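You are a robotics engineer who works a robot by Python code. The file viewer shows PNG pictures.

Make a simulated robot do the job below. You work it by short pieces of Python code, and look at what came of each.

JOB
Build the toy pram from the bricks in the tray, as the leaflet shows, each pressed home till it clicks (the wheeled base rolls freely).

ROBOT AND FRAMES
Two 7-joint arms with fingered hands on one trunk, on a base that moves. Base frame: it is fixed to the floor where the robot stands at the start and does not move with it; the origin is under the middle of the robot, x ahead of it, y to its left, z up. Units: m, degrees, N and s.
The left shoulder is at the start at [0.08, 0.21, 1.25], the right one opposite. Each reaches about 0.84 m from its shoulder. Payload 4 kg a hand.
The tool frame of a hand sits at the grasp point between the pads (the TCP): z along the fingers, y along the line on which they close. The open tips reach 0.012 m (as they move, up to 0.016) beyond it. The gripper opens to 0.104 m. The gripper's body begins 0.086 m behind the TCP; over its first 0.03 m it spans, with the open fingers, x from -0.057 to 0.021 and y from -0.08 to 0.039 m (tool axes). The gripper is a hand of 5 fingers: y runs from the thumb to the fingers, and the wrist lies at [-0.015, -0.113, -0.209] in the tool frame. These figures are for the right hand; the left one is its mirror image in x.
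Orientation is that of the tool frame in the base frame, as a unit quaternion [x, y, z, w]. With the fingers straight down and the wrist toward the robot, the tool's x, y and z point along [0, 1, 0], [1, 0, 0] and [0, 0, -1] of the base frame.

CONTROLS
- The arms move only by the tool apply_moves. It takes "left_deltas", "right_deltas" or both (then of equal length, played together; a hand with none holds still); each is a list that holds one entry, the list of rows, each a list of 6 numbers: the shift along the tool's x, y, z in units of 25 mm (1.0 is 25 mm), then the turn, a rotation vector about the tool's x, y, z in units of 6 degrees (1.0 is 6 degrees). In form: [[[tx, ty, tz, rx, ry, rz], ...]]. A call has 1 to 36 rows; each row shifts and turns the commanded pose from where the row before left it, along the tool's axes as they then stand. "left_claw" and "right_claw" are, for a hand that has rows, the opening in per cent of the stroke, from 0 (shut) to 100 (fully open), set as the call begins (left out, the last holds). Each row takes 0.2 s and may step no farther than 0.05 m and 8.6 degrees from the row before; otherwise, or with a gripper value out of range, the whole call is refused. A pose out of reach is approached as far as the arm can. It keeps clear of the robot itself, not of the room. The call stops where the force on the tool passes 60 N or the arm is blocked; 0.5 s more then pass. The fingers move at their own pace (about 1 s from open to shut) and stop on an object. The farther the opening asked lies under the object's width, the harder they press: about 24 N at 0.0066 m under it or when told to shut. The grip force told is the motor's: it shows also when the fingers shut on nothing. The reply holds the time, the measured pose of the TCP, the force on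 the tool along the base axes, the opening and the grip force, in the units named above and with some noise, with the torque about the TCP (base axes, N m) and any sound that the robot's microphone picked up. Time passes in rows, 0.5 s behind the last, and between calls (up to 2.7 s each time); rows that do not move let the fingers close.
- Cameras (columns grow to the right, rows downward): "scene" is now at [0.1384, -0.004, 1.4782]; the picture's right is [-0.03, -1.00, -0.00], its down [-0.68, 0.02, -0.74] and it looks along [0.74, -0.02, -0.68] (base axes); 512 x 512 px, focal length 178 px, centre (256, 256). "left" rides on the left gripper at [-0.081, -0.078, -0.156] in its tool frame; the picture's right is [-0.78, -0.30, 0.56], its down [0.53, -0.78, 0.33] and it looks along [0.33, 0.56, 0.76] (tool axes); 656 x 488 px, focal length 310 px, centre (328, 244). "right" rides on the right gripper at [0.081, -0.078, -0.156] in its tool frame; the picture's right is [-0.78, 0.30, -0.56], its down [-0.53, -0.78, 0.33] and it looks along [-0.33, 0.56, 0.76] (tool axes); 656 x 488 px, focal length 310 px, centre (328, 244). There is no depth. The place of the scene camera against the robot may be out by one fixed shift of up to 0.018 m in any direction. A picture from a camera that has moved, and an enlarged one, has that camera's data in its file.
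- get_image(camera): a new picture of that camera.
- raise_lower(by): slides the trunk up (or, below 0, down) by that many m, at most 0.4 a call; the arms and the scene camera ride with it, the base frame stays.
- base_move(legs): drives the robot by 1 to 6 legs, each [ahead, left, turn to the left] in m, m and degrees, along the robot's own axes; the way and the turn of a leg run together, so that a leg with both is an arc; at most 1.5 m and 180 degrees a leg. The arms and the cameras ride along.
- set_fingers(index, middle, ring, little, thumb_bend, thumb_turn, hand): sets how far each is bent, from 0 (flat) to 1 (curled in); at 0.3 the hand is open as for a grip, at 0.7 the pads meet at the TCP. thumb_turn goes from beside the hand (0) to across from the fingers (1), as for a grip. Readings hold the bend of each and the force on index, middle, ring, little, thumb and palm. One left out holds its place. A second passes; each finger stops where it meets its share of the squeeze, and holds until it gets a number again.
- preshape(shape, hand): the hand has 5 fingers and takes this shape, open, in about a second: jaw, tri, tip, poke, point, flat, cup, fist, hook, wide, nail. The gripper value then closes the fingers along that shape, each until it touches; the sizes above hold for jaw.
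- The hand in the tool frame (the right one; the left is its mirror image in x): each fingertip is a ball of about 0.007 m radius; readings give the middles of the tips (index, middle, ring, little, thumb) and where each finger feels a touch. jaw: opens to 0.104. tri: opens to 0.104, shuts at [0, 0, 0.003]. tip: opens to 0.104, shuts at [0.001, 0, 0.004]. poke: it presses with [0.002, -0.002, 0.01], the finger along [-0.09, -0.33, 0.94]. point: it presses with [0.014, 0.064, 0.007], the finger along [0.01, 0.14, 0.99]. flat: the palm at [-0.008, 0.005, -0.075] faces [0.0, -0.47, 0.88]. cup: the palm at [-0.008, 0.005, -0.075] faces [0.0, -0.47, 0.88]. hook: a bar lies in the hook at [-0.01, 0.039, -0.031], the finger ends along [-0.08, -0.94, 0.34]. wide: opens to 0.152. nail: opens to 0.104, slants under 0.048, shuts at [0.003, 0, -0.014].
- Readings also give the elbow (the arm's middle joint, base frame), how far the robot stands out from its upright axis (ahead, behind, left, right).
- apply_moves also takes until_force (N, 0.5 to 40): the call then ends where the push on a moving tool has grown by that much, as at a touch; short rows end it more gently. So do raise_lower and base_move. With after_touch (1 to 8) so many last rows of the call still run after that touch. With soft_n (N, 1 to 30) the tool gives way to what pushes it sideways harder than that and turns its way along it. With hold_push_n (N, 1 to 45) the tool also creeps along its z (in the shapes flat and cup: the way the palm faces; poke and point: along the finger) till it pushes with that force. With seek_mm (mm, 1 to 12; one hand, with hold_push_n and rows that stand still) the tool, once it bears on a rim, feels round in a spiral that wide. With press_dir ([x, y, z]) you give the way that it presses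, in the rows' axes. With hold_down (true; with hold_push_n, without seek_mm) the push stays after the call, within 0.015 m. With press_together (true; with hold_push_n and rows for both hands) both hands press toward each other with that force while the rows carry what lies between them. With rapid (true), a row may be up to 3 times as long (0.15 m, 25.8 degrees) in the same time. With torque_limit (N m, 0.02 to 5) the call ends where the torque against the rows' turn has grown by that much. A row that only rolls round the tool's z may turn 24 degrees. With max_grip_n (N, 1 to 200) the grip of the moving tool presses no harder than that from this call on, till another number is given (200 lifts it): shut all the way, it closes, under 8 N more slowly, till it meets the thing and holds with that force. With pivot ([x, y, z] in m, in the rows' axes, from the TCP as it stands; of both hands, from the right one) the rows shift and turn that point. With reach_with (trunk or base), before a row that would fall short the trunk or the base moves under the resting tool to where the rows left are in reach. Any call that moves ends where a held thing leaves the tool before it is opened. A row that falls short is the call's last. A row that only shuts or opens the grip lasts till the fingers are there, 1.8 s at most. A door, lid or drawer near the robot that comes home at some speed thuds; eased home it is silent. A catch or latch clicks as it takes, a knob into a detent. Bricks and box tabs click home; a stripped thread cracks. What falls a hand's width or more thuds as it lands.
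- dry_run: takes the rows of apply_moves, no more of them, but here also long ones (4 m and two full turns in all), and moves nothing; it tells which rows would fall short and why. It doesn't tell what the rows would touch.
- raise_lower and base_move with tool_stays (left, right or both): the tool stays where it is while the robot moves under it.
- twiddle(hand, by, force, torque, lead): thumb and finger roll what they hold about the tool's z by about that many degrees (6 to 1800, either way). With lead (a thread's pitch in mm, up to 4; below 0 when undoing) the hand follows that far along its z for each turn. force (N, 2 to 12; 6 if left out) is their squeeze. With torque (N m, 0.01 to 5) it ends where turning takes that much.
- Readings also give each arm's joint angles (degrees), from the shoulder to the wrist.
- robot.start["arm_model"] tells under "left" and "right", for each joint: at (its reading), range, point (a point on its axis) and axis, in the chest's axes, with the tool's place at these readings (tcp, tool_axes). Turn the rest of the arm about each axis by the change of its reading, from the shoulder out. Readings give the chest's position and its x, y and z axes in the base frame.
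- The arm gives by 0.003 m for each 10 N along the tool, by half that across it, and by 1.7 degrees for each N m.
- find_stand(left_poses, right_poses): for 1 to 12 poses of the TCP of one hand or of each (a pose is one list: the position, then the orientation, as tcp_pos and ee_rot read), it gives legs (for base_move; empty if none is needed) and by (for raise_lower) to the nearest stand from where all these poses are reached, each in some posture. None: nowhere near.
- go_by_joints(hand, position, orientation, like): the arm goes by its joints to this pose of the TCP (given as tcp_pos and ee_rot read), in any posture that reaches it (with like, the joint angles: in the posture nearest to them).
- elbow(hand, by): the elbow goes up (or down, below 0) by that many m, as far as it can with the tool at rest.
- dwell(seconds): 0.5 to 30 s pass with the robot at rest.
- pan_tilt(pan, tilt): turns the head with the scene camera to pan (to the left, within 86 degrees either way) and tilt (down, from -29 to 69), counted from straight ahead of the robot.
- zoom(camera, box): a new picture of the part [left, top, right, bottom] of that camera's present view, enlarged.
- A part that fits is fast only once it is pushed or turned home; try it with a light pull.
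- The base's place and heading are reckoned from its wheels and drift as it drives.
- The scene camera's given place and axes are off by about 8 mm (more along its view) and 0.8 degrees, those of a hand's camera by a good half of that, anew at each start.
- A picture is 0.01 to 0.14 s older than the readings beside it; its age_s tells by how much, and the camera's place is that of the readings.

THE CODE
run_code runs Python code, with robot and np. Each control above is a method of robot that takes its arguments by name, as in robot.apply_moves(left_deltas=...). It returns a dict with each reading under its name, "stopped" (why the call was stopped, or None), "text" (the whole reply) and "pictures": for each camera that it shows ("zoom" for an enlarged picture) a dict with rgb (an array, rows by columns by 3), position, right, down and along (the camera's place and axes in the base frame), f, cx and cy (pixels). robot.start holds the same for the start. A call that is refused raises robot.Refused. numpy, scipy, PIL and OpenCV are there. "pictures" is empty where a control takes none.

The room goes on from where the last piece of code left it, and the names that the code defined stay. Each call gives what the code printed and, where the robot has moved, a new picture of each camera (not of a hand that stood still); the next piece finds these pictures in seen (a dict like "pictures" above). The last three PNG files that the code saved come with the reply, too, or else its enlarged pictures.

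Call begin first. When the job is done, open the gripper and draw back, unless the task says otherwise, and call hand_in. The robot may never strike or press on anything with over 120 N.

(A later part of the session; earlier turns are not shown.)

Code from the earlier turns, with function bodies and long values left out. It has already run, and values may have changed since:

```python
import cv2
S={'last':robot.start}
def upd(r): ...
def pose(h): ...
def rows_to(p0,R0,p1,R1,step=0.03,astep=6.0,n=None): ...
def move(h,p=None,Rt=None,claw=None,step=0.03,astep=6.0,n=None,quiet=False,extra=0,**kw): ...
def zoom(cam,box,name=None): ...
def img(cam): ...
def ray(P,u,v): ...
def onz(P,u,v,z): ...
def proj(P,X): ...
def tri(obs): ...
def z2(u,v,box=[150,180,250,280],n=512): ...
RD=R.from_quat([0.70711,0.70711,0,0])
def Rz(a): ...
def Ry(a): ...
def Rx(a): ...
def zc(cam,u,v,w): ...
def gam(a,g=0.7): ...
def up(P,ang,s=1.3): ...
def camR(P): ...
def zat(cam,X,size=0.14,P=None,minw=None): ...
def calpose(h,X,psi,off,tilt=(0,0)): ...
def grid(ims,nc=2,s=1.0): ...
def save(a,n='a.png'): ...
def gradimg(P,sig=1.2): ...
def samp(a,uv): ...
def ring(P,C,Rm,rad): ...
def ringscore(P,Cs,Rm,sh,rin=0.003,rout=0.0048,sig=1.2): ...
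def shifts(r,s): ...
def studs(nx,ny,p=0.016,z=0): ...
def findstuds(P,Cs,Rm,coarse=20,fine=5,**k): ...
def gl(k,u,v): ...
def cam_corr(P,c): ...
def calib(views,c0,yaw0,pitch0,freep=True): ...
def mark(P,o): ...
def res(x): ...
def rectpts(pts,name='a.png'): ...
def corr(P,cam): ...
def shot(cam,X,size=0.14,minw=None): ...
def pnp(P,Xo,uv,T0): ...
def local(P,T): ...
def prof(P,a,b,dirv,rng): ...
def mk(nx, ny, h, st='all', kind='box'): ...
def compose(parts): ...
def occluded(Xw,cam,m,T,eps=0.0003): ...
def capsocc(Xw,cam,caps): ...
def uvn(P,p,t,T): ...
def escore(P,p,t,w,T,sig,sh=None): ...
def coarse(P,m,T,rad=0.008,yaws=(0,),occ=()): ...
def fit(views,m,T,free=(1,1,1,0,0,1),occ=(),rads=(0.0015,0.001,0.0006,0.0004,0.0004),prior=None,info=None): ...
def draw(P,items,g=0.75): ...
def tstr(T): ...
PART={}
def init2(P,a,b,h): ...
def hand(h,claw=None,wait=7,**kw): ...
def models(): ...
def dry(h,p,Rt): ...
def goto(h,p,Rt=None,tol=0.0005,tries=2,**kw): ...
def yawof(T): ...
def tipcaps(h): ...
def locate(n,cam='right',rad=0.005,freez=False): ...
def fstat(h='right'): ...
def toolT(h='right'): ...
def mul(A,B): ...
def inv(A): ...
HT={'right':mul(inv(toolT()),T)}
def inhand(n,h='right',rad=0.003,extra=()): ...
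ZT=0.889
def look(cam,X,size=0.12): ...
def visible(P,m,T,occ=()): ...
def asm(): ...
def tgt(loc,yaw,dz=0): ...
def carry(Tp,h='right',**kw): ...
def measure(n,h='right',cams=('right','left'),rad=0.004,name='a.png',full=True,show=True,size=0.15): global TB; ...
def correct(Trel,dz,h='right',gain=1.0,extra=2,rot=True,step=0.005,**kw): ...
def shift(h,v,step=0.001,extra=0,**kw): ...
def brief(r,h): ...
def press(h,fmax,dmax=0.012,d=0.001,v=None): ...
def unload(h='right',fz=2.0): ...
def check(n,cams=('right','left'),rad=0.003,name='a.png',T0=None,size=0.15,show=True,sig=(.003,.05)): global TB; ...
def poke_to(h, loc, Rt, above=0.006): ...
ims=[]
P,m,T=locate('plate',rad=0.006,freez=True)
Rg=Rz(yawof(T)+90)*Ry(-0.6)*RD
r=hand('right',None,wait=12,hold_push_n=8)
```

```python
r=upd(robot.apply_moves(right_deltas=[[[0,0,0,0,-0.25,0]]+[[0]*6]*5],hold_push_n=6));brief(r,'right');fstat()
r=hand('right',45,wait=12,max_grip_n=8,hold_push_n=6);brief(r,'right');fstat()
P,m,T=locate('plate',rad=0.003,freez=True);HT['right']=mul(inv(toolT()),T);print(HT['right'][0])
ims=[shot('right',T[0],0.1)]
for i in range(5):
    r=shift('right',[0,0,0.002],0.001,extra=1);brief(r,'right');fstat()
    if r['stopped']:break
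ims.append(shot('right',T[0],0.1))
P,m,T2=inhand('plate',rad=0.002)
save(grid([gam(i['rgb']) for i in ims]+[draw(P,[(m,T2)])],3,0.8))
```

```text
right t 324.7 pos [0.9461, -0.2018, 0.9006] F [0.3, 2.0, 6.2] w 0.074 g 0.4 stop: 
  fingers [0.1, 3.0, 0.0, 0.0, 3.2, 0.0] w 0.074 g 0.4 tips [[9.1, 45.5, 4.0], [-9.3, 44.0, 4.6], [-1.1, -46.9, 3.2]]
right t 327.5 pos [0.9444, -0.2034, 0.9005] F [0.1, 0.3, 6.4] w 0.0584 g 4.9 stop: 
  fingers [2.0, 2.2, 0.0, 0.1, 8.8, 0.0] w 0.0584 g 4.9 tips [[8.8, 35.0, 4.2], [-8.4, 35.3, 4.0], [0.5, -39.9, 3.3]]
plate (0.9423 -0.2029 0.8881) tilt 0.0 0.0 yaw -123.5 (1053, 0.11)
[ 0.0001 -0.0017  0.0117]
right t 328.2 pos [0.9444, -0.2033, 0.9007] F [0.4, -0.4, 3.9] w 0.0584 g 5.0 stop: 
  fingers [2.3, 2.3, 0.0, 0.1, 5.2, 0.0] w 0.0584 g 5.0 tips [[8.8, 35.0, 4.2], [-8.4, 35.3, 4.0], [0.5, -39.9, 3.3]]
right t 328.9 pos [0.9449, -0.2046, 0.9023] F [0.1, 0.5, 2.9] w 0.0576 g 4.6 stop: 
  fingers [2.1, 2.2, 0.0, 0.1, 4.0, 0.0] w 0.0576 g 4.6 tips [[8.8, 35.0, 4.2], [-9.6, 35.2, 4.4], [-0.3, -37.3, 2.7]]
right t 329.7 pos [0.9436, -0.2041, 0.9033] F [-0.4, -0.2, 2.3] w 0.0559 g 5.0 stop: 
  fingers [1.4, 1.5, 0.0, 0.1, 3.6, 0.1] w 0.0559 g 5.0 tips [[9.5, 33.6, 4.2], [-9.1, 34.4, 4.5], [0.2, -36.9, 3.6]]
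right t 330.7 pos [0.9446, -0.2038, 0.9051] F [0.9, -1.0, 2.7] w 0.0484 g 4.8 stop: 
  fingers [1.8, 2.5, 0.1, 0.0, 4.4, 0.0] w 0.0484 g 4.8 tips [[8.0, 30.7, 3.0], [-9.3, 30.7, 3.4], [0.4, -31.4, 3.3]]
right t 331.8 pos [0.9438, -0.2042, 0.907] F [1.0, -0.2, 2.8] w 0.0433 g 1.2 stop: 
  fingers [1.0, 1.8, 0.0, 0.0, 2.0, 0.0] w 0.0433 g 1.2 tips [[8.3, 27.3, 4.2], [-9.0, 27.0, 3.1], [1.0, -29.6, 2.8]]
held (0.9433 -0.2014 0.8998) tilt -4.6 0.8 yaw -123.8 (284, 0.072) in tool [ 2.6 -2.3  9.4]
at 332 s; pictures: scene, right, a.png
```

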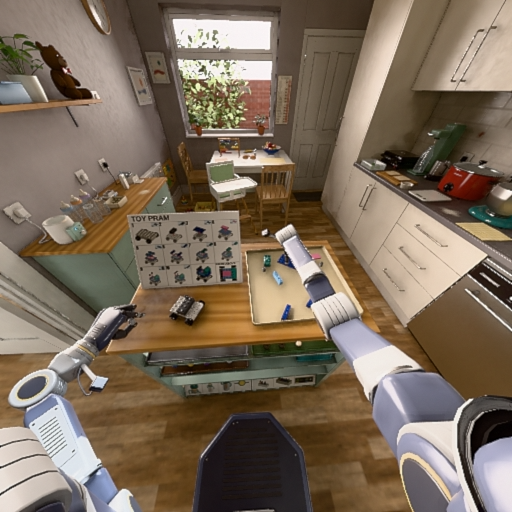

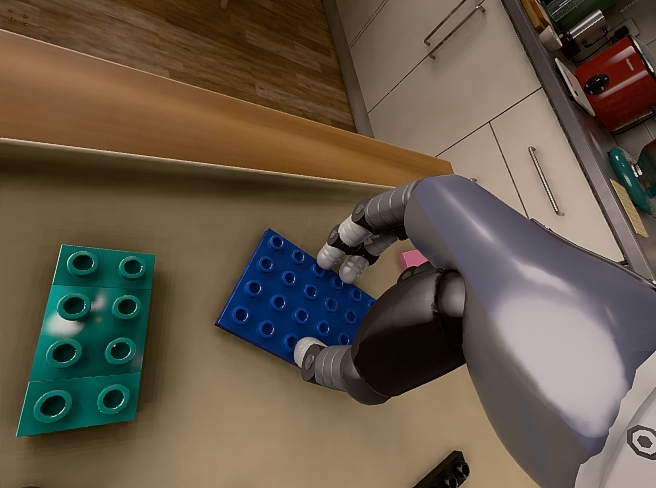

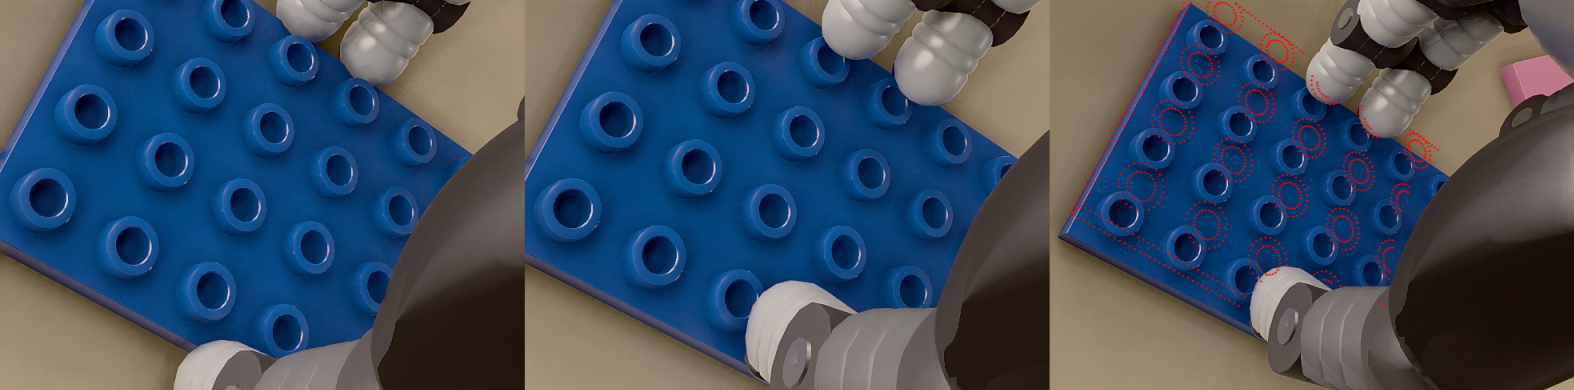

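```python
shift('right',[0,0,0.04],0.005);hand('right',100)
print(dry('right',[0.943,-0.203,0.90],Rz(56.6)*RD))
print(dry('right',[0.943,-0.203,0.95],Rz(56.6)*RD))
print(S['last']['right_joint angles'],S['last']['chest position'],S['last']['right_width'],S['last']['right_fingertips'])
```

```text
right hand would fall short: row 9 (row 9: joint 4 at its end (1 is at the shoulder); short by 0.002 m and 10.0 degrees; no clear posture reaches the last pose from here; it does with the base 0.1 m ahead and 0.0 to the left; it does with the tool turned by [6.0, -29.0, 0.0] degrees about the base axes; with reach_with the robot looks for a place from which the rows are in reach)
right hand would fall short: row 9 (row 9: joint 4 at its end (1 is at the shoulder); short by 0.003 m and 5.0 degrees; no clear posture reaches the last pose from here; it does with the base 0.1 m ahead and 0.0 to the left; it does with the tool turned by [6.0, -29.0, 0.0] degrees about the base axes; with reach_with the robot looks for a place from which the rows are in reach)
[0.5, 61.7, -24.8, 33.0, -7.3, -67.4, 50.8] [0.2174, 0.0015, 1.2523] 0.0956 [[0.0094, 0.0586, 0.0036], [-0.0088, 0.0584, 0.0045], [-0.0249, -0.0068, -0.0561], [-0.0363, -0.0089, -0.0621], [-0.0006, -0.0596, 0.0013]]
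at 339 s; pictures: scene, right
```

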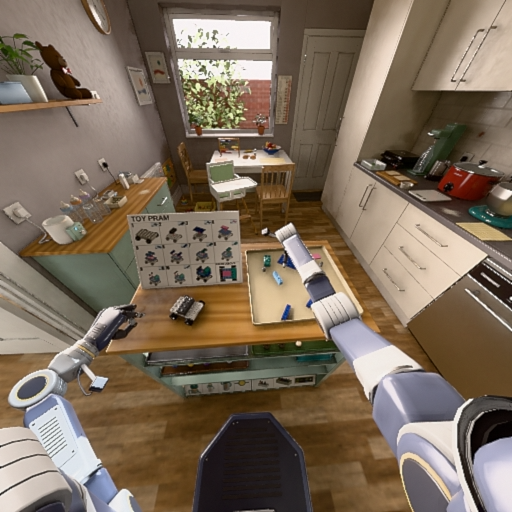

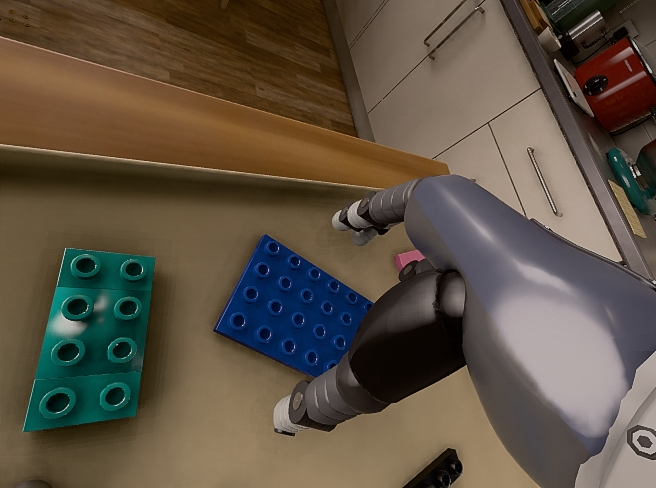

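```python
hand('right',74)
P,m,T=locate('plate',rad=0.006,freez=True);Rg=Rz(yawof(T)+90)*RD
goto('right',np.r_[T[0][:2],0.908],Rg)
r=shift('right',[0,0,-0.014],0.001,until_force=2.5)
r=hand('right',55,wait=10,max_grip_n=3,hold_push_n=2);brief(r,'right');fstat()
p0,R0=pose('right');p1=np.array([0.912,-0.208,p0[2]]);R1=Rz(-33)*R0
print(dry('right',p1,R1))
r=upd(robot.apply_moves(right_deltas=[rows_to(p0,R0,p1,R1,0.002,1.6)],hold_push_n=2));brief(r,'right');fstat()
PART['plate']=('plate',(np.r_[p1[:2],ZT],Rz(-33)*T[1]))
hand('right',76);shift('right',[0,0,0.04],0.008,extra=1)
P,m,T=locate('plate',rad=0.008,freez=True)
print(dry('right',np.r_[T[0][:2],0.90],Rz(yawof(T)+180)*RD))
save(draw(P,[(m,T)]))
```

```text
plate (0.9395 -0.2021 0.8884) tilt 0.0 0.0 yaw -121.8 (1162, 0.11)
right t 351.0 pos [0.9401, -0.2021, 0.9014] F [0.9, -0.1, 1.5] w 0.0604 g 2.6 stop: 
  fingers [1.4, 1.6, 0.0, 0.0, 2.1, 0.0] w 0.0604 g 2.6 tips [[9.3, 38.8, 4.2], [-7.6, 38.4, 3.9], [1.3, -36.7, 3.3]]
every row is in reach
right t 355.8 pos [0.9132, -0.2082, 0.9012] F [0.6, 1.1, 1.9] w 0.0597 g 2.5 stop: 
  fingers [1.0, 1.7, 0.0, 0.0, 2.9, 0.0] w 0.0597 g 2.5 tips [[9.0, 36.8, 4.2], [-9.5, 37.2, 4.2], [1.3, -36.7, 3.3]]
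plate (0.9131 -0.2077 0.8880) tilt 0.0 0.0 yaw -154.2 (1399, 0.109)
every row is in reach
at 360 s; pictures: scene, right, a.png
```

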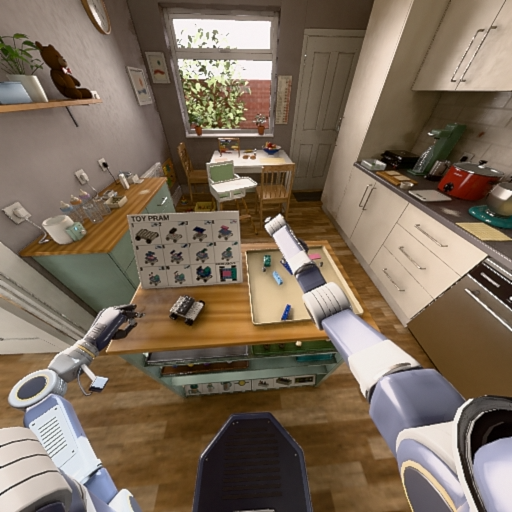

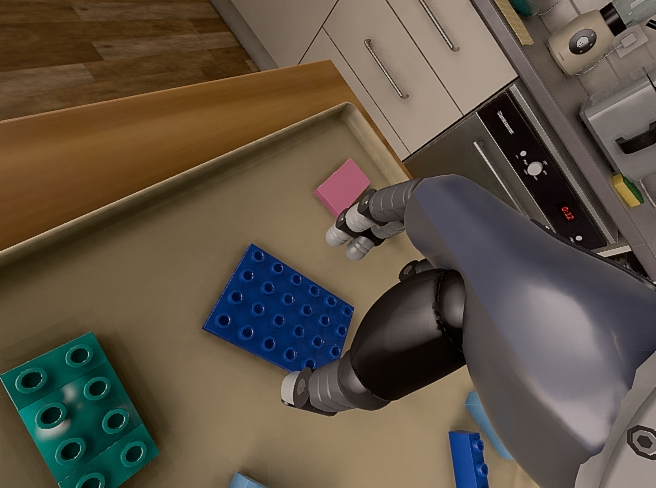

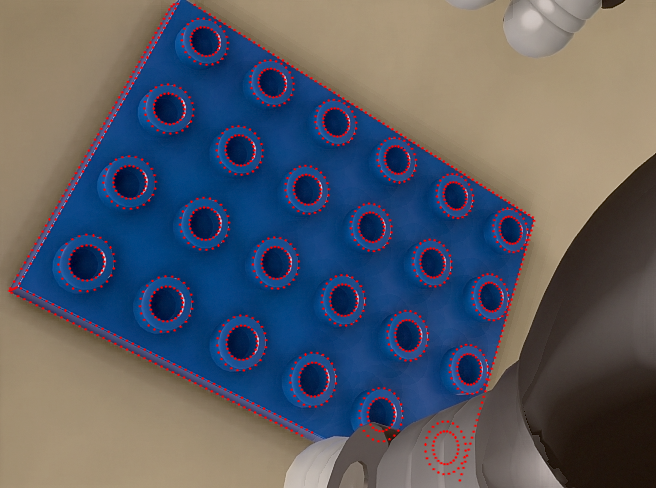

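```python
Rg=Rz(yawof(T)+180)*RD
move('right',np.r_[T[0][:2],0.95],Rg,claw=100,quiet=True)
goto('right',np.r_[T[0][:2],0.918],Rg)
P,m,T=locate('plate',rad=0.005,freez=True);Rg=Rz(yawof(T)+180)*Ry(-0.8)*RD
goto('right',np.r_[T[0][:2],0.912],Rg)
P,m,T=locate('plate',rad=0.003,freez=True);print(mul(inv(toolT()),T)[0])
r=shift('right',[0,0,-0.016],0.001,until_force=2.5);brief(r,'right');fstat()
r=hand('right',None,wait=12,hold_push_n=10);brief(r,'right');fstat()
P,m,T=locate('plate',rad=0.003,freez=True);print(mul(inv(toolT()),T)[0])
save(draw(P,[(m,T)]))
```

```text
plate (0.9133 -0.2071 0.8892) tilt 0.0 0.0 yaw -154.4 (1329, 0.109)
plate (0.9139 -0.2082 0.8884) tilt 0.0 0.0 yaw -154.3 (1316, 0.109)
[ 0.     -0.0005  0.0231]
right t 373.0 pos [0.9149, -0.2072, 0.8994] F [0.4, 0.1, 1.1] w 0.0976 g 0.0 stop: stopped in row 16 (right hand): the force on the tool changed by as much as was asked; the commanded pose now 
  fingers [0.0, 0.6, 0.1, 0.0, 0.1, 0.0] w 0.0976 g 0.0 tips [[9.2, 57.9, 2.7], [-9.2, 58.9, 4.2], [0.6, -60.4, 1.0]]
right t 375.6 pos [0.9148, -0.2074, 0.8996] F [-2.9, -2.3, 9.8] w 0.0942 g 0.1 stop: 
  fingers [0.0, 6.7, 0.1, 0.1, 3.4, 0.0] w 0.0942 g 0.1 tips [[9.2, 57.9, 2.7], [-9.2, 58.9, 4.2], [1.2, -58.3, 1.6]]
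plate (0.9137 -0.2080 0.8878) tilt 0.0 0.0 yaw -154.4 (1167, 0.109)
[-0.0005 -0.0013  0.0093]
at 376 s; pictures: scene, right, a.png
```

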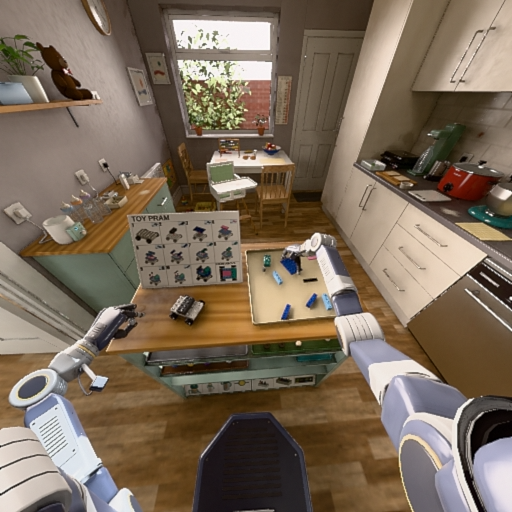

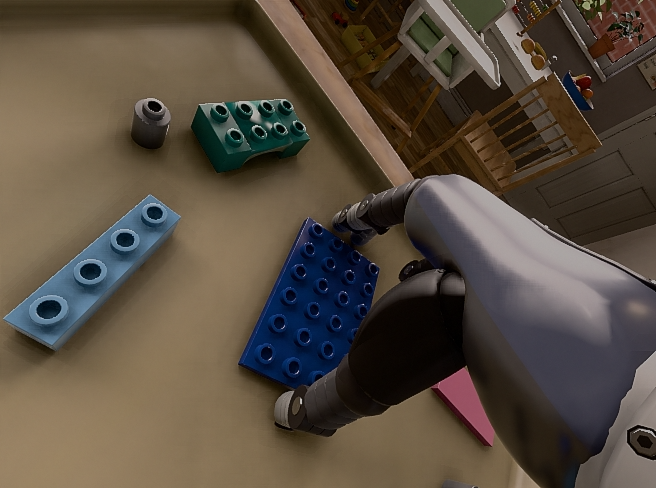

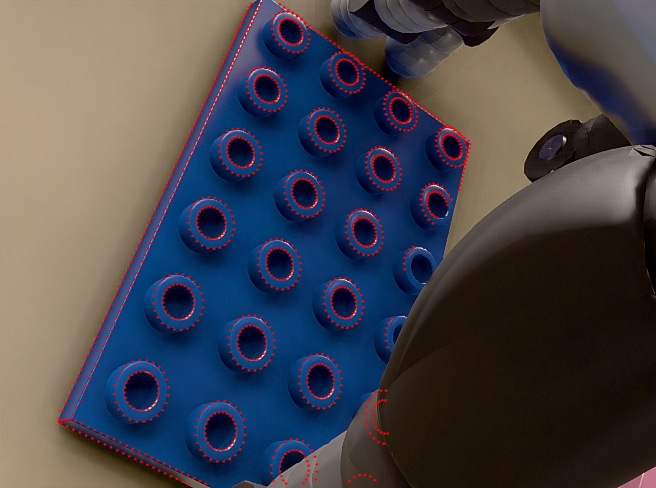

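```python
r=upd(robot.apply_moves(right_deltas=[[[0,0,0,0,-0.2,0]]*2+[[0]*6]*5],hold_push_n=9));brief(r,'right');fstat()
r=hand('right',82,wait=12,max_grip_n=6,hold_push_n=9);brief(r,'right');fstat()
P,m,T=locate('plate',rad=0.003,freez=True);HT['right']=mul(inv(toolT()),T);print(HT['right'][0])
for i in range(7):
    r=shift('right',[0,0,0.002],0.001,extra=1);print(r['right_tcp_pos'][2],r['right_ft_force'],r['stopped']);fstat()
    if r['stopped'] or r['right_width']<0.084:break
P,m,T2=inhand('plate',rad=0.002)
save(draw(P,[(m,T2)]))
```

```text
right t 380.1 pos [0.9139, -0.2055, 0.898] F [-0.6, -1.0, 9.2] w 0.0949 g 0.1 stop: 
  fingers [0.0, 4.4, 0.1, 0.1, 3.7, 0.0] w 0.0949 g 0.1 tips [[9.2, 57.9, 2.7], [-9.2, 60.0, 4.1], [-0.2, -56.9, 1.2]]
right t 382.8 pos [0.9164, -0.2056, 0.9001] F [1.4, 0.1, 10.5] w 0.0896 g 5.7 stop: 
  fingers [3.9, 4.0, 0.0, 0.1, 10.7, 0.1] w 0.0896 g 5.7 tips [[8.9, 51.4, 3.9], [-8.5, 54.3, 4.7], [0.1, -54.6, 1.7]]
plate (0.9146 -0.2071 0.8884) tilt 0.0 0.0 yaw -153.4 (1054, 0.113)
[-0.0012 -0.0007  0.0091]
0.9003 [0.9, 0.3, 7.8] None
  fingers [4.3, 4.6, 0.0, 0.0, 9.2, 0.1] w 0.0895 g 6.2 tips [[8.9, 53.2, 3.9], [-8.5, 54.3, 4.7], [-0.2, -53.7, 3.0]]
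0.8998 [0.0, 0.4, 4.9] None
  fingers [4.5, 4.0, 0.1, 0.0, 7.3, 0.0] w 0.0895 g 6.2 tips [[8.9, 53.2, 3.9], [-8.5, 54.3, 4.7], [0.5, -52.6, 3.3]]
0.9001 [-0.7, -0.3, 1.9] None
  fingers [4.7, 3.0, 0.0, 0.0, 6.7, 0.1] w 0.091 g 5.7 tips [[8.9, 52.4, 4.2], [-9.8, 53.0, 3.6], [0.5, -52.6, 3.3]]
0.9006 [0.2, 0.4, 0.0] None
  fingers [4.5, 1.9, 0.0, 0.1, 6.7, 0.0] w 0.091 g 6.0 tips [[8.9, 52.4, 4.2], [-9.8, 53.0, 3.6], [0.9, -54.0, 3.5]]
0.9017 [-0.7, -0.5, -0.1] None
  fingers [4.6, 1.8, 0.0, 0.0, 6.5, 0.1] w 0.091 g 5.7 tips [[8.9, 52.4, 4.2], [-9.8, 53.0, 3.6], [0.9, -54.0, 3.5]]
0.9037 [1.1, -0.4, 0.4] None
  fingers [4.6, 1.6, 0.0, 0.1, 6.4, 0.0] w 0.0908 g 5.4 tips [[8.9, 52.4, 4.2], [-9.8, 53.0, 3.6], [-0.1, -54.3, 2.9]]
0.9081 [0.7, -0.2, 2.1] None
  fingers [1.4, 0.2, 0.0, 0.0, 1.7, 0.0] w 0.0811 g 1.6 tips [[8.5, 48.2, 3.6], [-9.2, 48.4, 4.0], [0.0, -46.1, 3.0]]
held (0.9105 -0.2054 0.9001) tilt -1.9 -1.9 yaw -152.8 (316, 0.141) in tool [ 2.1 -2.3  6. ]
at 389 s; pictures: scene, right, a.png
```

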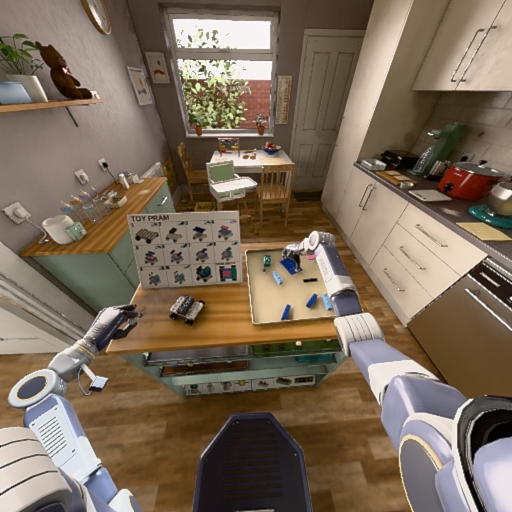

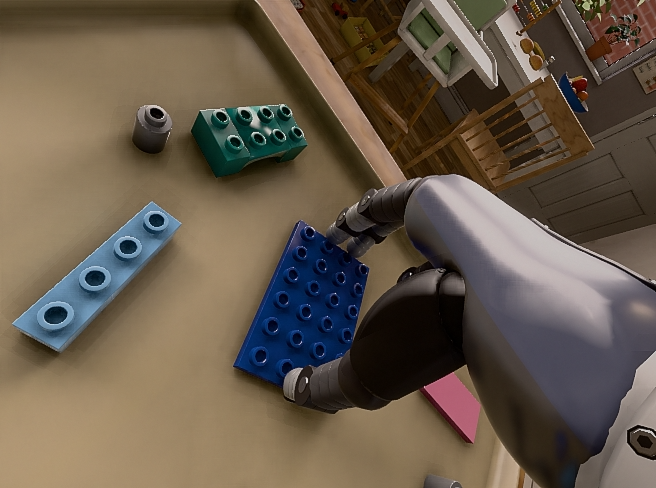

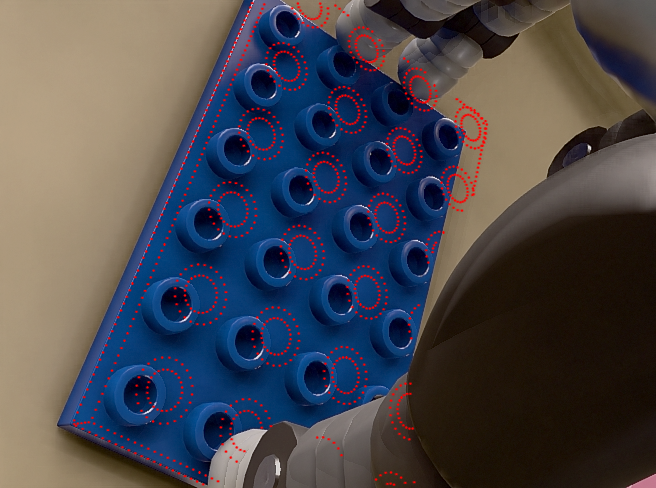

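```python
shift('right',[0,0,0.04],0.005);hand('right',100)
P,m,T=locate('plate',rad=0.006)
T=PART['pink'][1];Rg=Rz(yawof(T)+90)*RD
move('right',np.r_[T[0][:2],0.95],Rg,claw=42,quiet=True)
goto('right',np.r_[T[0][:2],0.93],Rg)
P,m,T=locate('pink',rad=0.006);P2_,m2,T2=locate('r2',rad=0.006)
Rg=Rz(yawof(T)+90)*RD
goto('right',np.r_[T[0][:2]+[0,0.006],0.91],Rg)
r=shift('right',[0,0,-0.016],0.001,until_force=2);brief(r,'right');fstat()
r=hand('right',24,wait=10,max_grip_n=3,hold_push_n=2);brief(r,'right');fstat()
p0,R0=pose('right');d=np.array([-0.012,0.032,0])
r=upd(robot.apply_moves(right_deltas=[rows_to(p0,R0,p0+d,R0,0.003)],hold_push_n=2));brief(r,'right')
PART['pink']=('pink',(T[0]+d,T[1]))
hand('right',44);shift('right',[0,0,0.035],0.008,extra=1)
upd(robot.preshape(shape='nail',hand='right'));hand('right',41)
P,m,T=locate('pink',rad=0.008)
save(draw(P,[(m,T)]))
```

```text
plate (0.9116 -0.2061 0.8890) tilt 0.0 0.0 yaw -153.0 (1303, 0.11)
pink (0.9708 -0.3311 0.8890) tilt 0.0 0.0 yaw -80.4 (198, 0.104)
r2 (0.9118 -0.3484 0.8890) tilt 0.0 0.0 yaw -44.1 (144, 0.095)
right t 405.9 pos [0.9697, -0.3265, 0.9015] F [-0.1, 0.4, 0.4] w 0.045 g 0.0 stop: stopped in row 11 (right hand): the force on the tool changed by as much as was asked; the commanded pose now 
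  fingers [0.0, 0.0, 0.0, 0.1, 0.6, 0.1] w 0.045 g 0.0 tips [[8.9, 28.8, 3.4], [-9.3, 28.3, 3.3], [0.2, -30.0, 3.3]]
right t 409.5 pos [0.9685, -0.325, 0.9021] F [-0.4, 1.0, 1.1] w 0.028 g 3.8 stop: 
  fingers [1.6, 0.8, 0.1, 0.1, 2.0, 0.0] w 0.028 g 3.8 tips [[8.5, 19.2, 3.2], [-8.7, 19.3, 2.6], [0.0, -22.0, 2.7]]
right t 412.3 pos [0.9575, -0.2937, 0.9014] F [0.2, -0.4, 1.7] w 0.0262 g 2.9 stop: 
pink (0.9567 -0.3013 0.8890) tilt 0.0 0.0 yaw -78.1 (190, 0.104)
at 420 s; pictures: scene, right, a.png
```

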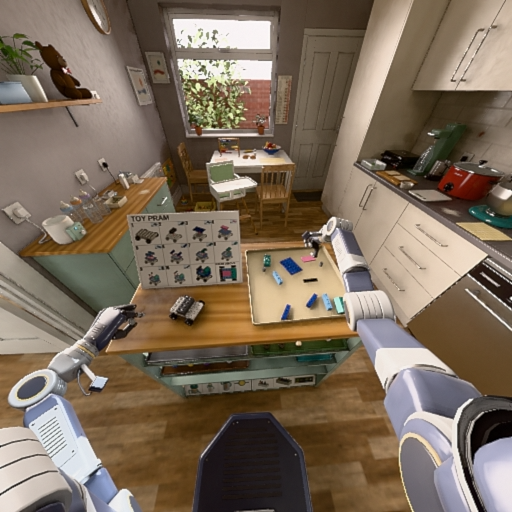

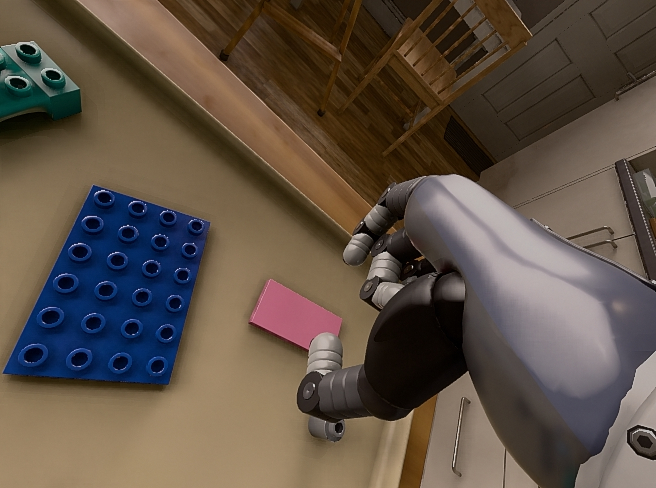

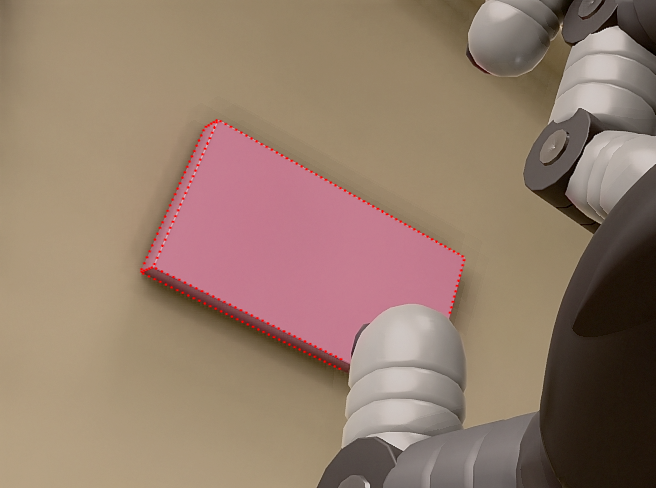

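```python
Rg=Rz(yawof(T)+90)*RD
goto('right',np.r_[T[0][:2],0.905]-Rg.apply([0.002,0,0]),Rg)
P,m,T=locate('pink',rad=0.003)
goto('right',np.r_[T[0][:2],0.895]-Rg.apply([0.002,0,0]),Rg)
r=shift('right',[0,0,-0.02],0.001,until_force=2);brief(r,'right');fstat()
r=hand('right',None,wait=6,hold_push_n=3);brief(r,'right');fstat()
ims=[shot('right',T[0],0.1)]
r=hand('right',0,wait=10,max_grip_n=5,hold_push_n=3);brief(r,'right');fstat()
ims.append(shot('right',T[0],0.1))
HT['right']=mul(inv(toolT()),T)
r=shift('right',[0,0,0.012],0.006,extra=1);brief(r,'right');fstat()
ims.append(shot('right',T[0]+[0,0,.01],0.1));ims.append(shot('left',T[0]+[0,0,.01],0.1))
save(grid([gam(i['rgb']) for i in ims]))
```

```text
pink (0.9553 -0.3003 0.8890) tilt 0.0 0.0 yaw -78.5 (179, 0.04)
right t 427.8 pos [0.9565, -0.3015, 0.8831] F [0.9, -0.3, 1.6] w 0.0422 g 0.0 stop: stopped in row 15 (right hand): the force on the tool changed by as much as was asked; the commanded pose now 
  fingers [1.6, 0.1, 0.0, 0.1, 0.0, 0.0] w 0.0422 g 0.0 tips [[1.2, 27.8, -14.4], [-9.2, -4.3, -47.0], [0.8, -28.7, -15.3]]
right t 429.2 pos [0.9564, -0.3014, 0.8828] F [0.0, -0.3, 3.4] w 0.0432 g 0.0 stop: 
  fingers [3.0, 0.0, 0.0, 0.1, 0.0, 0.0] w 0.0432 g 0.0 tips [[1.2, 27.8, -14.4], [-9.2, -4.3, -47.0], [0.9, -30.2, -15.3]]
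right t 432.1 pos [0.9551, -0.3008, 0.883] F [-0.6, 0.0, 1.4] w 0.0267 g 5.1 stop: 
  fingers [7.3, 0.1, 0.1, 0.1, 6.3, 0.1] w 0.0267 g 5.1 tips [[2.0, 20.0, -13.9], [-9.0, -2.4, -56.0], [1.4, -22.6, -14.4]]
right t 432.9 pos [0.9546, -0.3013, 0.8926] F [0.0, 0.7, -0.1] w 0.0265 g 5.2 stop: 
  fingers [4.4, 0.0, 0.1, 0.0, 4.3, 0.0] w 0.0265 g 5.2 tips [[2.0, 20.0, -13.9], [-9.0, -2.4, -56.0], [1.5, -21.7, -15.6]]
at 433 s; pictures: scene, right, a.png
```

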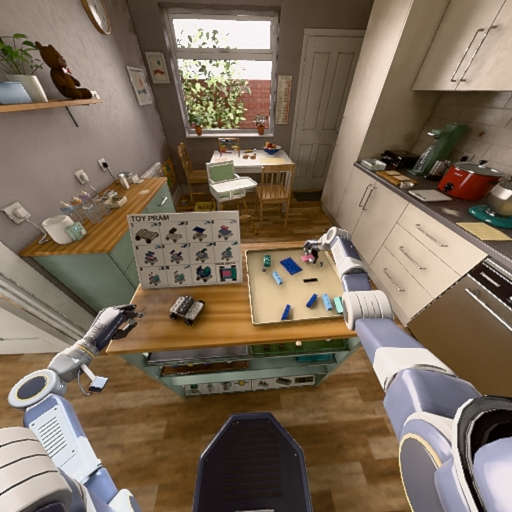

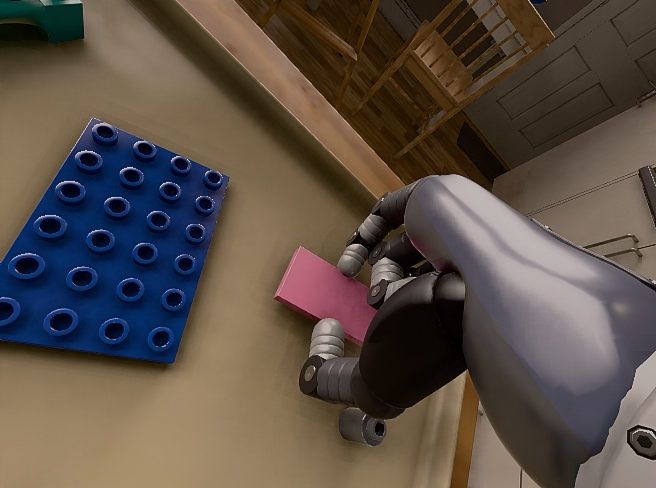

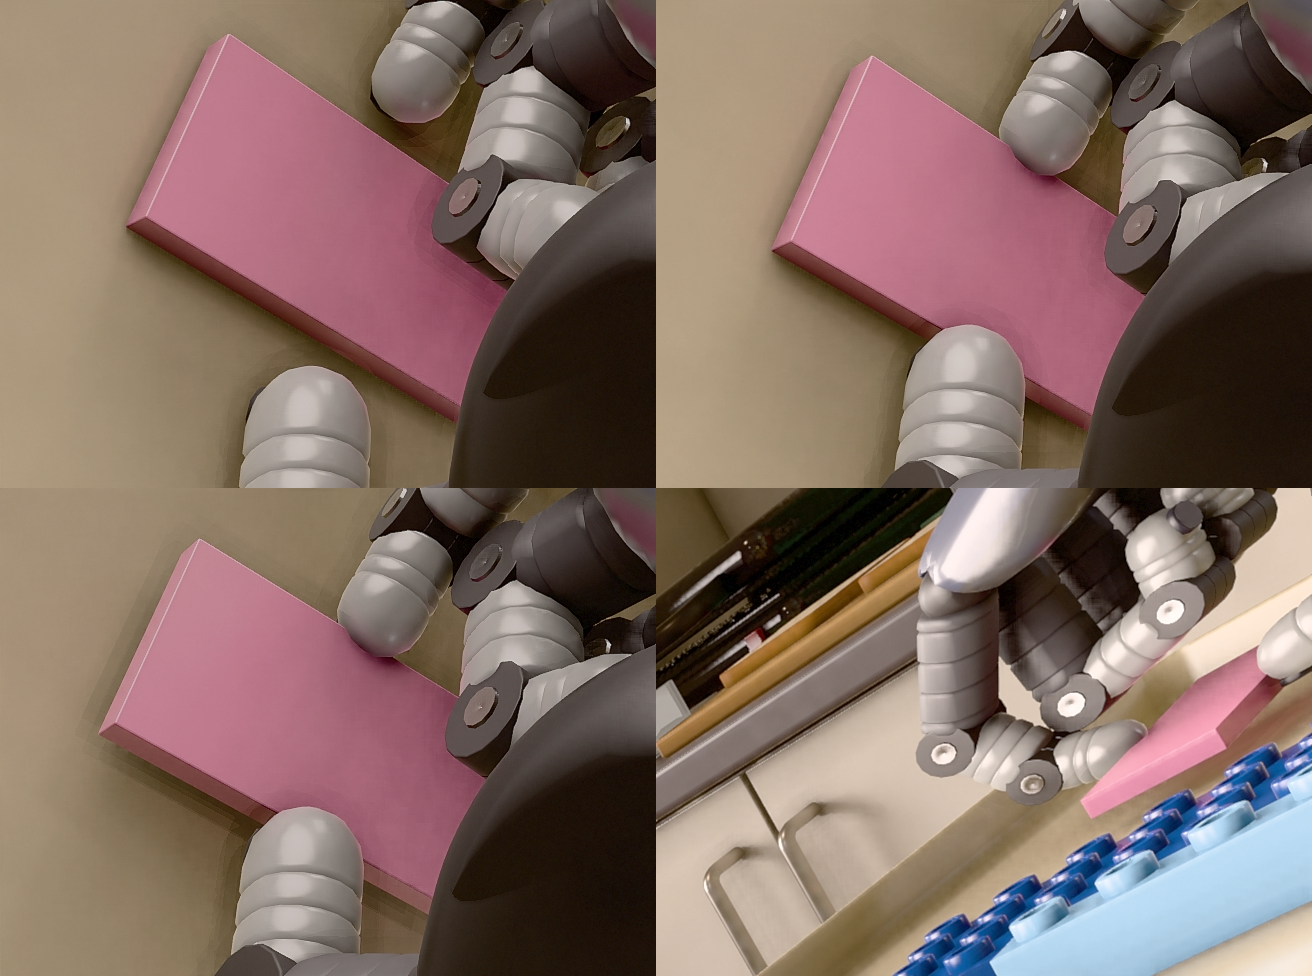

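```python
HT['right']=(HT['right'][0]+[0,0,0],HT['right'][1])
for i in range(3):
    P,m,T=inhand('pink',rad=0.003 if i==0 else 0)
    r=upd(robot.dwell(seconds=4));fstat();print(r['stopped'])
P,m,T=inhand('pink',rad=0)
p,Rr=pose('right')
save(grid([draw(P,[(m,T)]),gam(shot('left',p+[0,0,0.01],0.1)['rgb'])]))
```

```text
held (0.9524 -0.2982 0.8991) tilt -0.2 -3.8 yaw -77.9 (120, 0.058) in tool [ 2.3 -0.8 -6.1]
  fingers [4.3, 0.0, 0.0, 0.0, 4.2, 0.0] w 0.0265 g 5.1 tips [[2.0, 20.0, -13.9], [-9.0, -2.4, -56.0], [1.8, -23.6, -15.4]]
None
held (0.9524 -0.2984 0.8989) tilt -0.1 -3.9 yaw -76.7 (124, 0.062) in tool [ 2.1 -1.1 -5.9]
  fingers [5.2, 0.0, 0.0, 0.0, 5.3, 0.0] w 0.0266 g 5.4 tips [[2.0, 20.0, -13.9], [-9.0, -2.4, -56.0], [1.1, -22.8, -14.8]]
None
held (0.9591 -0.3007 0.8883) tilt 4.7 -6.7 yaw -75.7 (85, 0.035) in tool [-1.6  5.   4.7]
  fingers [5.1, 0.0, 0.1, 0.1, 5.4, 0.0] w 0.0266 g 5.1 tips [[2.0, 20.0, -13.9], [-9.0, -2.4, -56.0], [1.1, -22.8, -14.8]]
None
held (0.9605 -0.3021 0.8869) tilt 15.0 -9.0 yaw -77.0 (101, 0.043) in tool [-3.2  6.1  6.1]
at 445 s; pictures: scene, a.png
```

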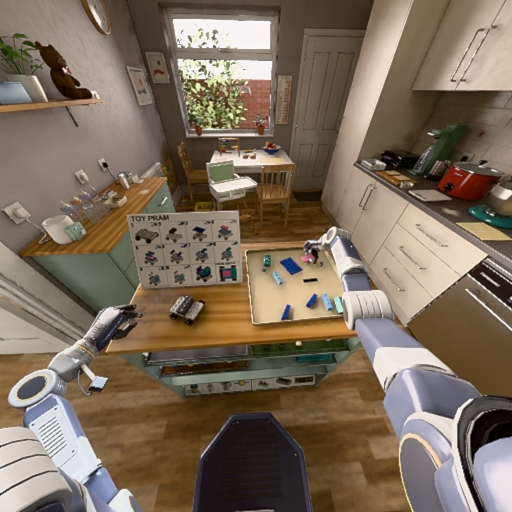

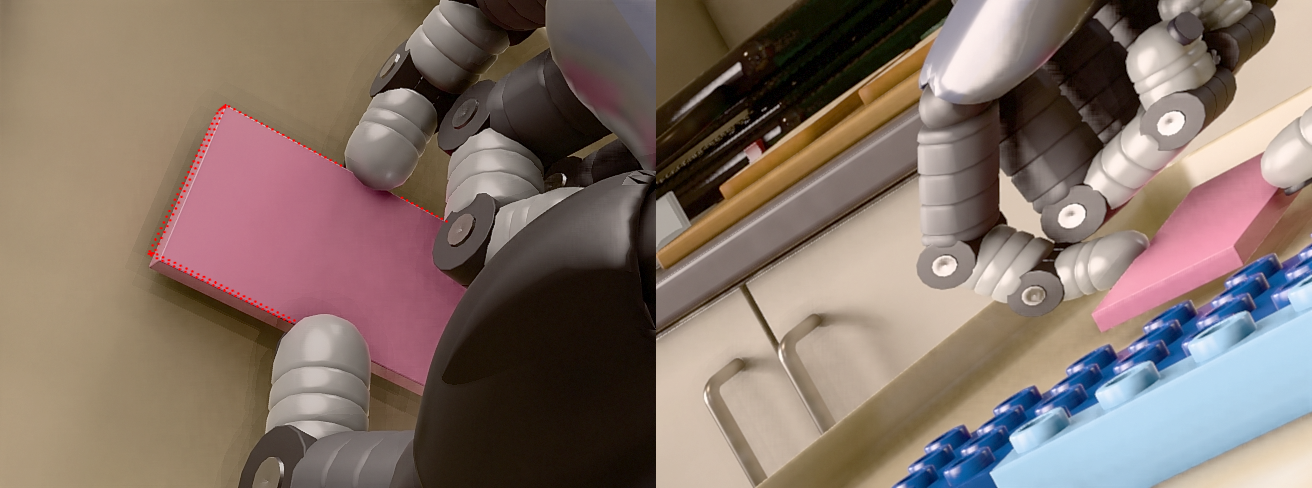

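```python
Tp=PART['plate'][1];u=Tp[1].apply([0,1,0]);print(u)
c=Tp[0]+0.071*u;Rg=Rz(yawof(Tp)+180)*RD
p0,_=pose('right');pt=np.r_[c[:2],p0[2]+0.002]-Rg.apply([0.002,0,0]);print(dry('right',pt,Rg))
move('right',pt,Rg,step=0.008,astep=3,quiet=True)
r=shift('right',[0,0,-0.02],0.001,until_force=2);brief(r,'right')
hand('right',42);shift('right',[0,0,0.055],0.008,extra=1)
upd(robot.preshape(shape='tri',hand='right'));hand('right',100)
PART['pink']=('pink',(c,Rz(yawof(Tp)+90)))
goto('right',np.r_[Tp[0][:2]+0.02*u[:2],0.94],Rg)
P,m,T=locate('pink',rad=0.006);P2_,m2,T2=locate('plate',rad=0.006)
print(mul(inv(T2),T)[0])
save(grid([draw(P,[(m,T)]),draw(P2_,[(m2,T2)])]))
```

```text
[ 0.4539 -0.8911  0.    ]
every row is in reach
right t 449.4 pos [0.9462, -0.2707, 0.8849] F [0.1, -0.1, 1.5] w 0.0266 g 4.5 stop: stopped in row 14 (right hand): the force on the tool changed by as much as was asked; the commanded pose now 
pink (0.9446 -0.2705 0.8890) tilt 0.0 0.0 yaw -62.0 (121, 0.109)
plate (0.9127 -0.2059 0.8890) tilt 0.0 0.0 yaw -153.0 (1377, 0.115)
[0.0009 0.0721 0.    ]
at 460 s; pictures: scene, right, a.png
```

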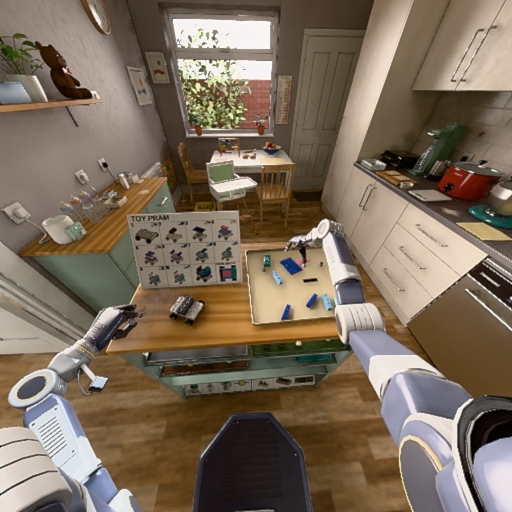

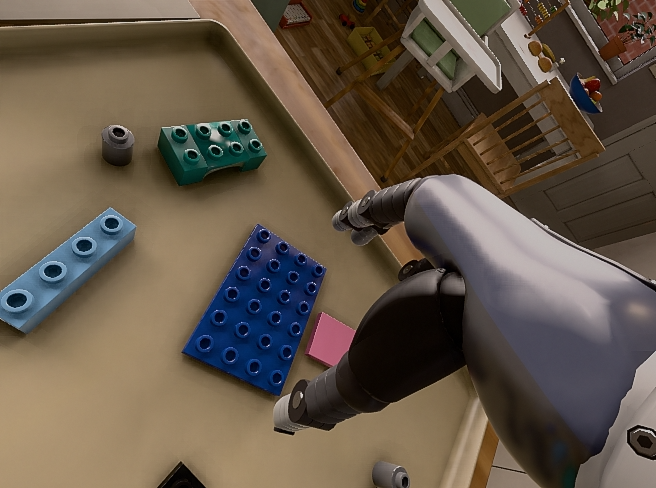

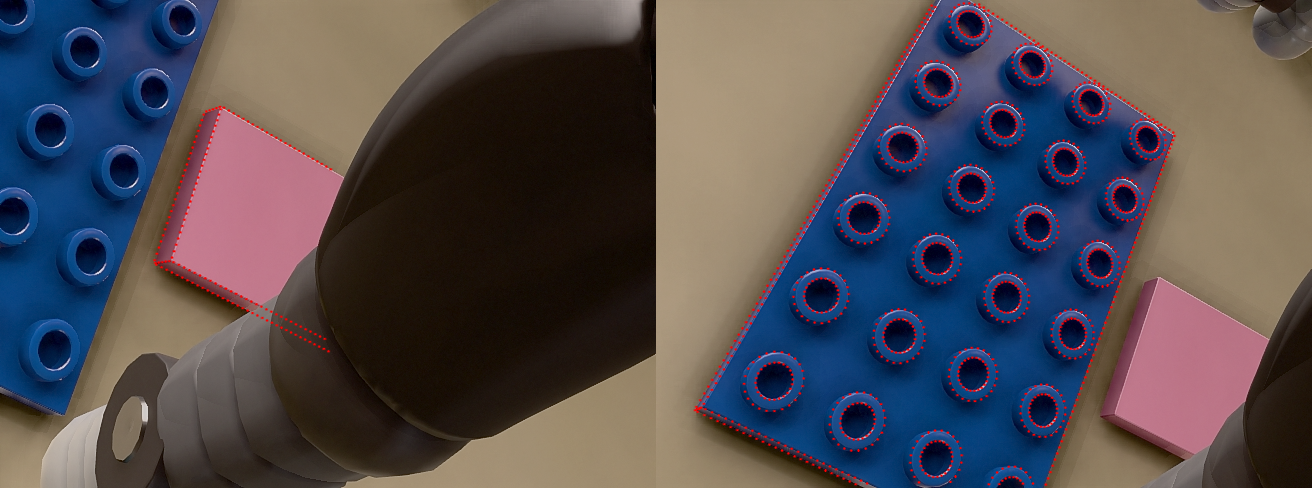

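```python
T=T2;Rg=Rz(yawof(T)+180)*Ry(-1.0)*RD*Ry(-1.5)
goto('right',np.r_[T[0][:2],0.912],Rg)
P,m,T=locate('plate',rad=0.003,freez=True);print(mul(inv(toolT()),T)[0])
r=shift('right',[0,0,-0.018],0.001,until_force=2.5);brief(r,'right');fstat()
r=hand('right',83,wait=12,max_grip_n=4,hold_push_n=6);brief(r,'right');fstat()
p0,R0=pose('right')
def wrows(h,vs):
    Rr=pose(h)[1];return [list(map(float,Rr.inv().apply(v)/0.025))+[0,0,0] for v in np.array(vs,float)]
vs=[[0,0,0.008],[0,0,0.008],[0,0,0],u*0.012,u*0.012,u*0.006,[0,0,-0.004],[0,0,-0.004]]
r=upd(robot.apply_moves(right_deltas=[wrows('right',vs)]));brief(r,'right');fstat()
P=look('right',T[0]+0.03*u,0.15)
save(grid([gam(P['rgb']),gam(shot('left',T[0]+0.03*u,0.13)['rgb'])]))
```

```text
plate (0.9113 -0.2058 0.8883) tilt 0.0 0.0 yaw -153.1 (1315, 0.109)
[ 0.0014 -0.0004  0.0219]
right t 467.9 pos [0.9145, -0.2071, 0.9004] F [0.0, 0.2, 0.9] w 0.0957 g 0.1 stop: stopped in row 14 (right hand): the force on the tool changed by as much as was asked; the commanded pose now 
  fingers [0.0, 0.5, 0.1, 0.0, 0.0, 0.0] w 0.0957 g 0.1 tips [[9.3, 59.0, 3.7], [-9.2, 60.0, 4.2], [0.0, -60.1, 1.5]]
right t 471.1 pos [0.914, -0.2075, 0.9004] F [-1.2, 0.0, 6.2] w 0.0904 g 4.7 stop: 
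  fingers [3.1, 3.4, 0.1, 0.1, 5.5, 0.1] w 0.0904 g 4.7 tips [[9.0, 52.5, 3.7], [-10.0, 52.7, 4.1], [0.5, -54.8, 3.2]]
right t 472.3 pos [0.9141, -0.2081, 0.9096] F [0.4, 0.7, 0.3] w 0.0871 g 0.1 stop: stopped in row 4 (right hand): the held thing left the tool; the commanded pose is now the measured one
  fingers [0.0, 0.1, 0.0, 0.0, 0.0, 0.1] w 0.0871 g 0.1 tips [[8.5, 50.8, 3.8], [-8.5, 51.6, 3.7], [0.7, -51.7, 2.5]]
at 472 s; pictures: scene, right, a.png
```

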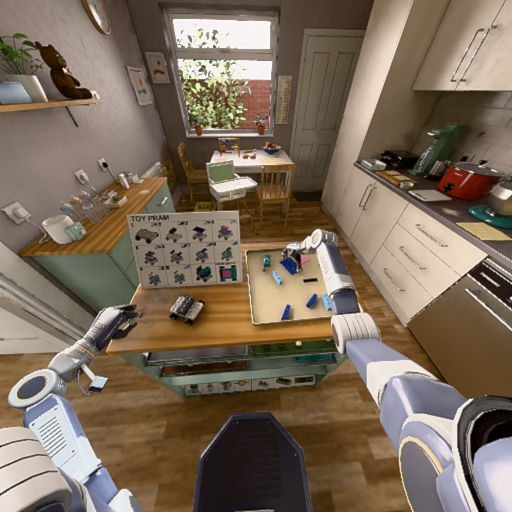

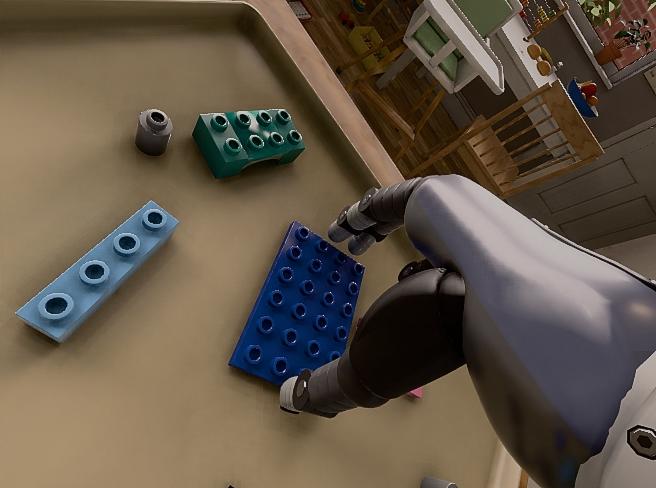

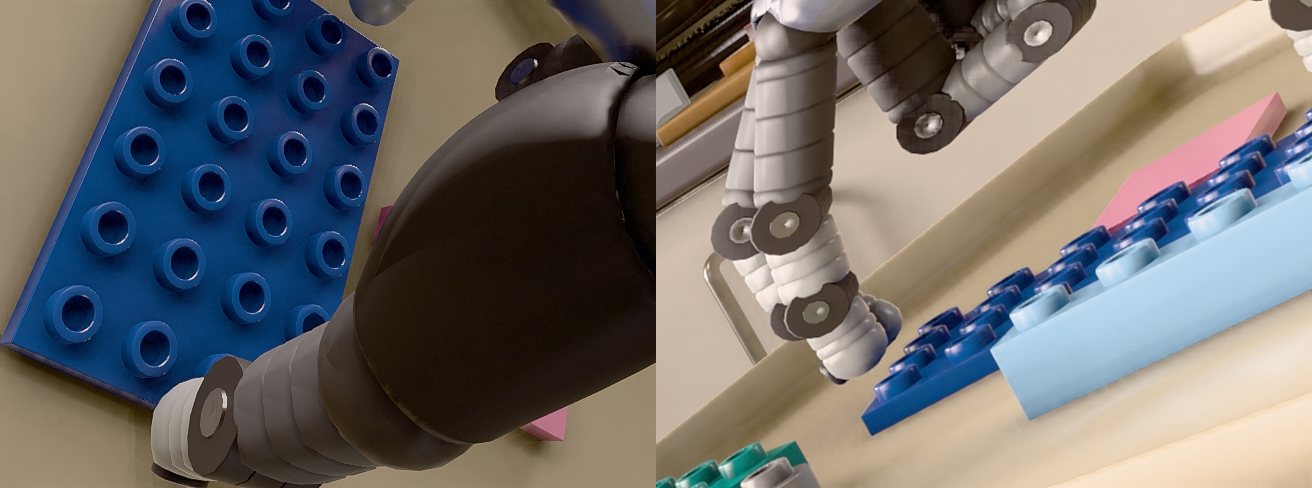

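```python
shift('right',[0,0,0.07],0.01)
upd(robot.preshape(shape='nail',hand='right'));r=hand('right',44);print(r['right_bend']);fstat()
for b in (0.45,0.35,0.2,0.1):
    r=upd(robot.set_fingers(index=b,middle=b,hand='right'));print(b,r['right_bend'],r['right_shape']);fstat()
p,Rr=pose('right')
save(gam(shot('left',p+[0,0,0.01],0.22)['rgb']))
```

```text
[0.61, 0.93, 0.95, 0.96, 0.39, 1.0]
  fingers [0.0, 0.0, 0.0, 0.1, 0.0, 0.0] w 0.0441 g 0.0 tips [[0.7, 29.9, -13.5], [-8.8, -3.7, -46.3], [-0.2, -30.8, -14.1]]
0.45 [0.63, 0.89, 0.95, 0.96, 0.39, 1.0] fingers
  fingers [0.0, 0.1, 0.1, 0.0, 0.1, 0.0] w 0.0431 g 0.1 tips [[4.0, 26.6, -10.6], [-10.0, -2.9, -41.1], [0.6, -31.1, -14.2]]
0.35 [0.64, 0.85, 0.95, 0.96, 0.39, 1.0] fingers
  fingers [0.1, 0.0, 0.0, 0.0, 0.0, 0.0] w 0.0402 g 0.1 tips [[6.0, 24.6, -6.8], [-9.7, 0.3, -34.0], [0.6, -31.1, -14.2]]
0.2 [0.56, 0.82, 0.95, 0.96, 0.39, 1.0] fingers
  fingers [0.1, 0.0, 0.0, 0.0, 0.0, 0.0] w 0.0471 g 0.0 tips [[6.1, 30.4, -2.7], [-10.4, 2.0, -28.1], [0.6, -31.1, -14.2]]
0.1 [0.48, 0.77, 0.95, 0.96, 0.39, 1.0] fingers
  fingers [0.1, 0.0, 0.1, 0.1, 0.1, 0.0] w 0.0555 g 0.1 tips [[6.7, 37.5, -0.4], [-10.1, 7.5, -21.4], [0.6, -31.1, -14.2]]
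at 483 s; pictures: scene, right, a.png
```

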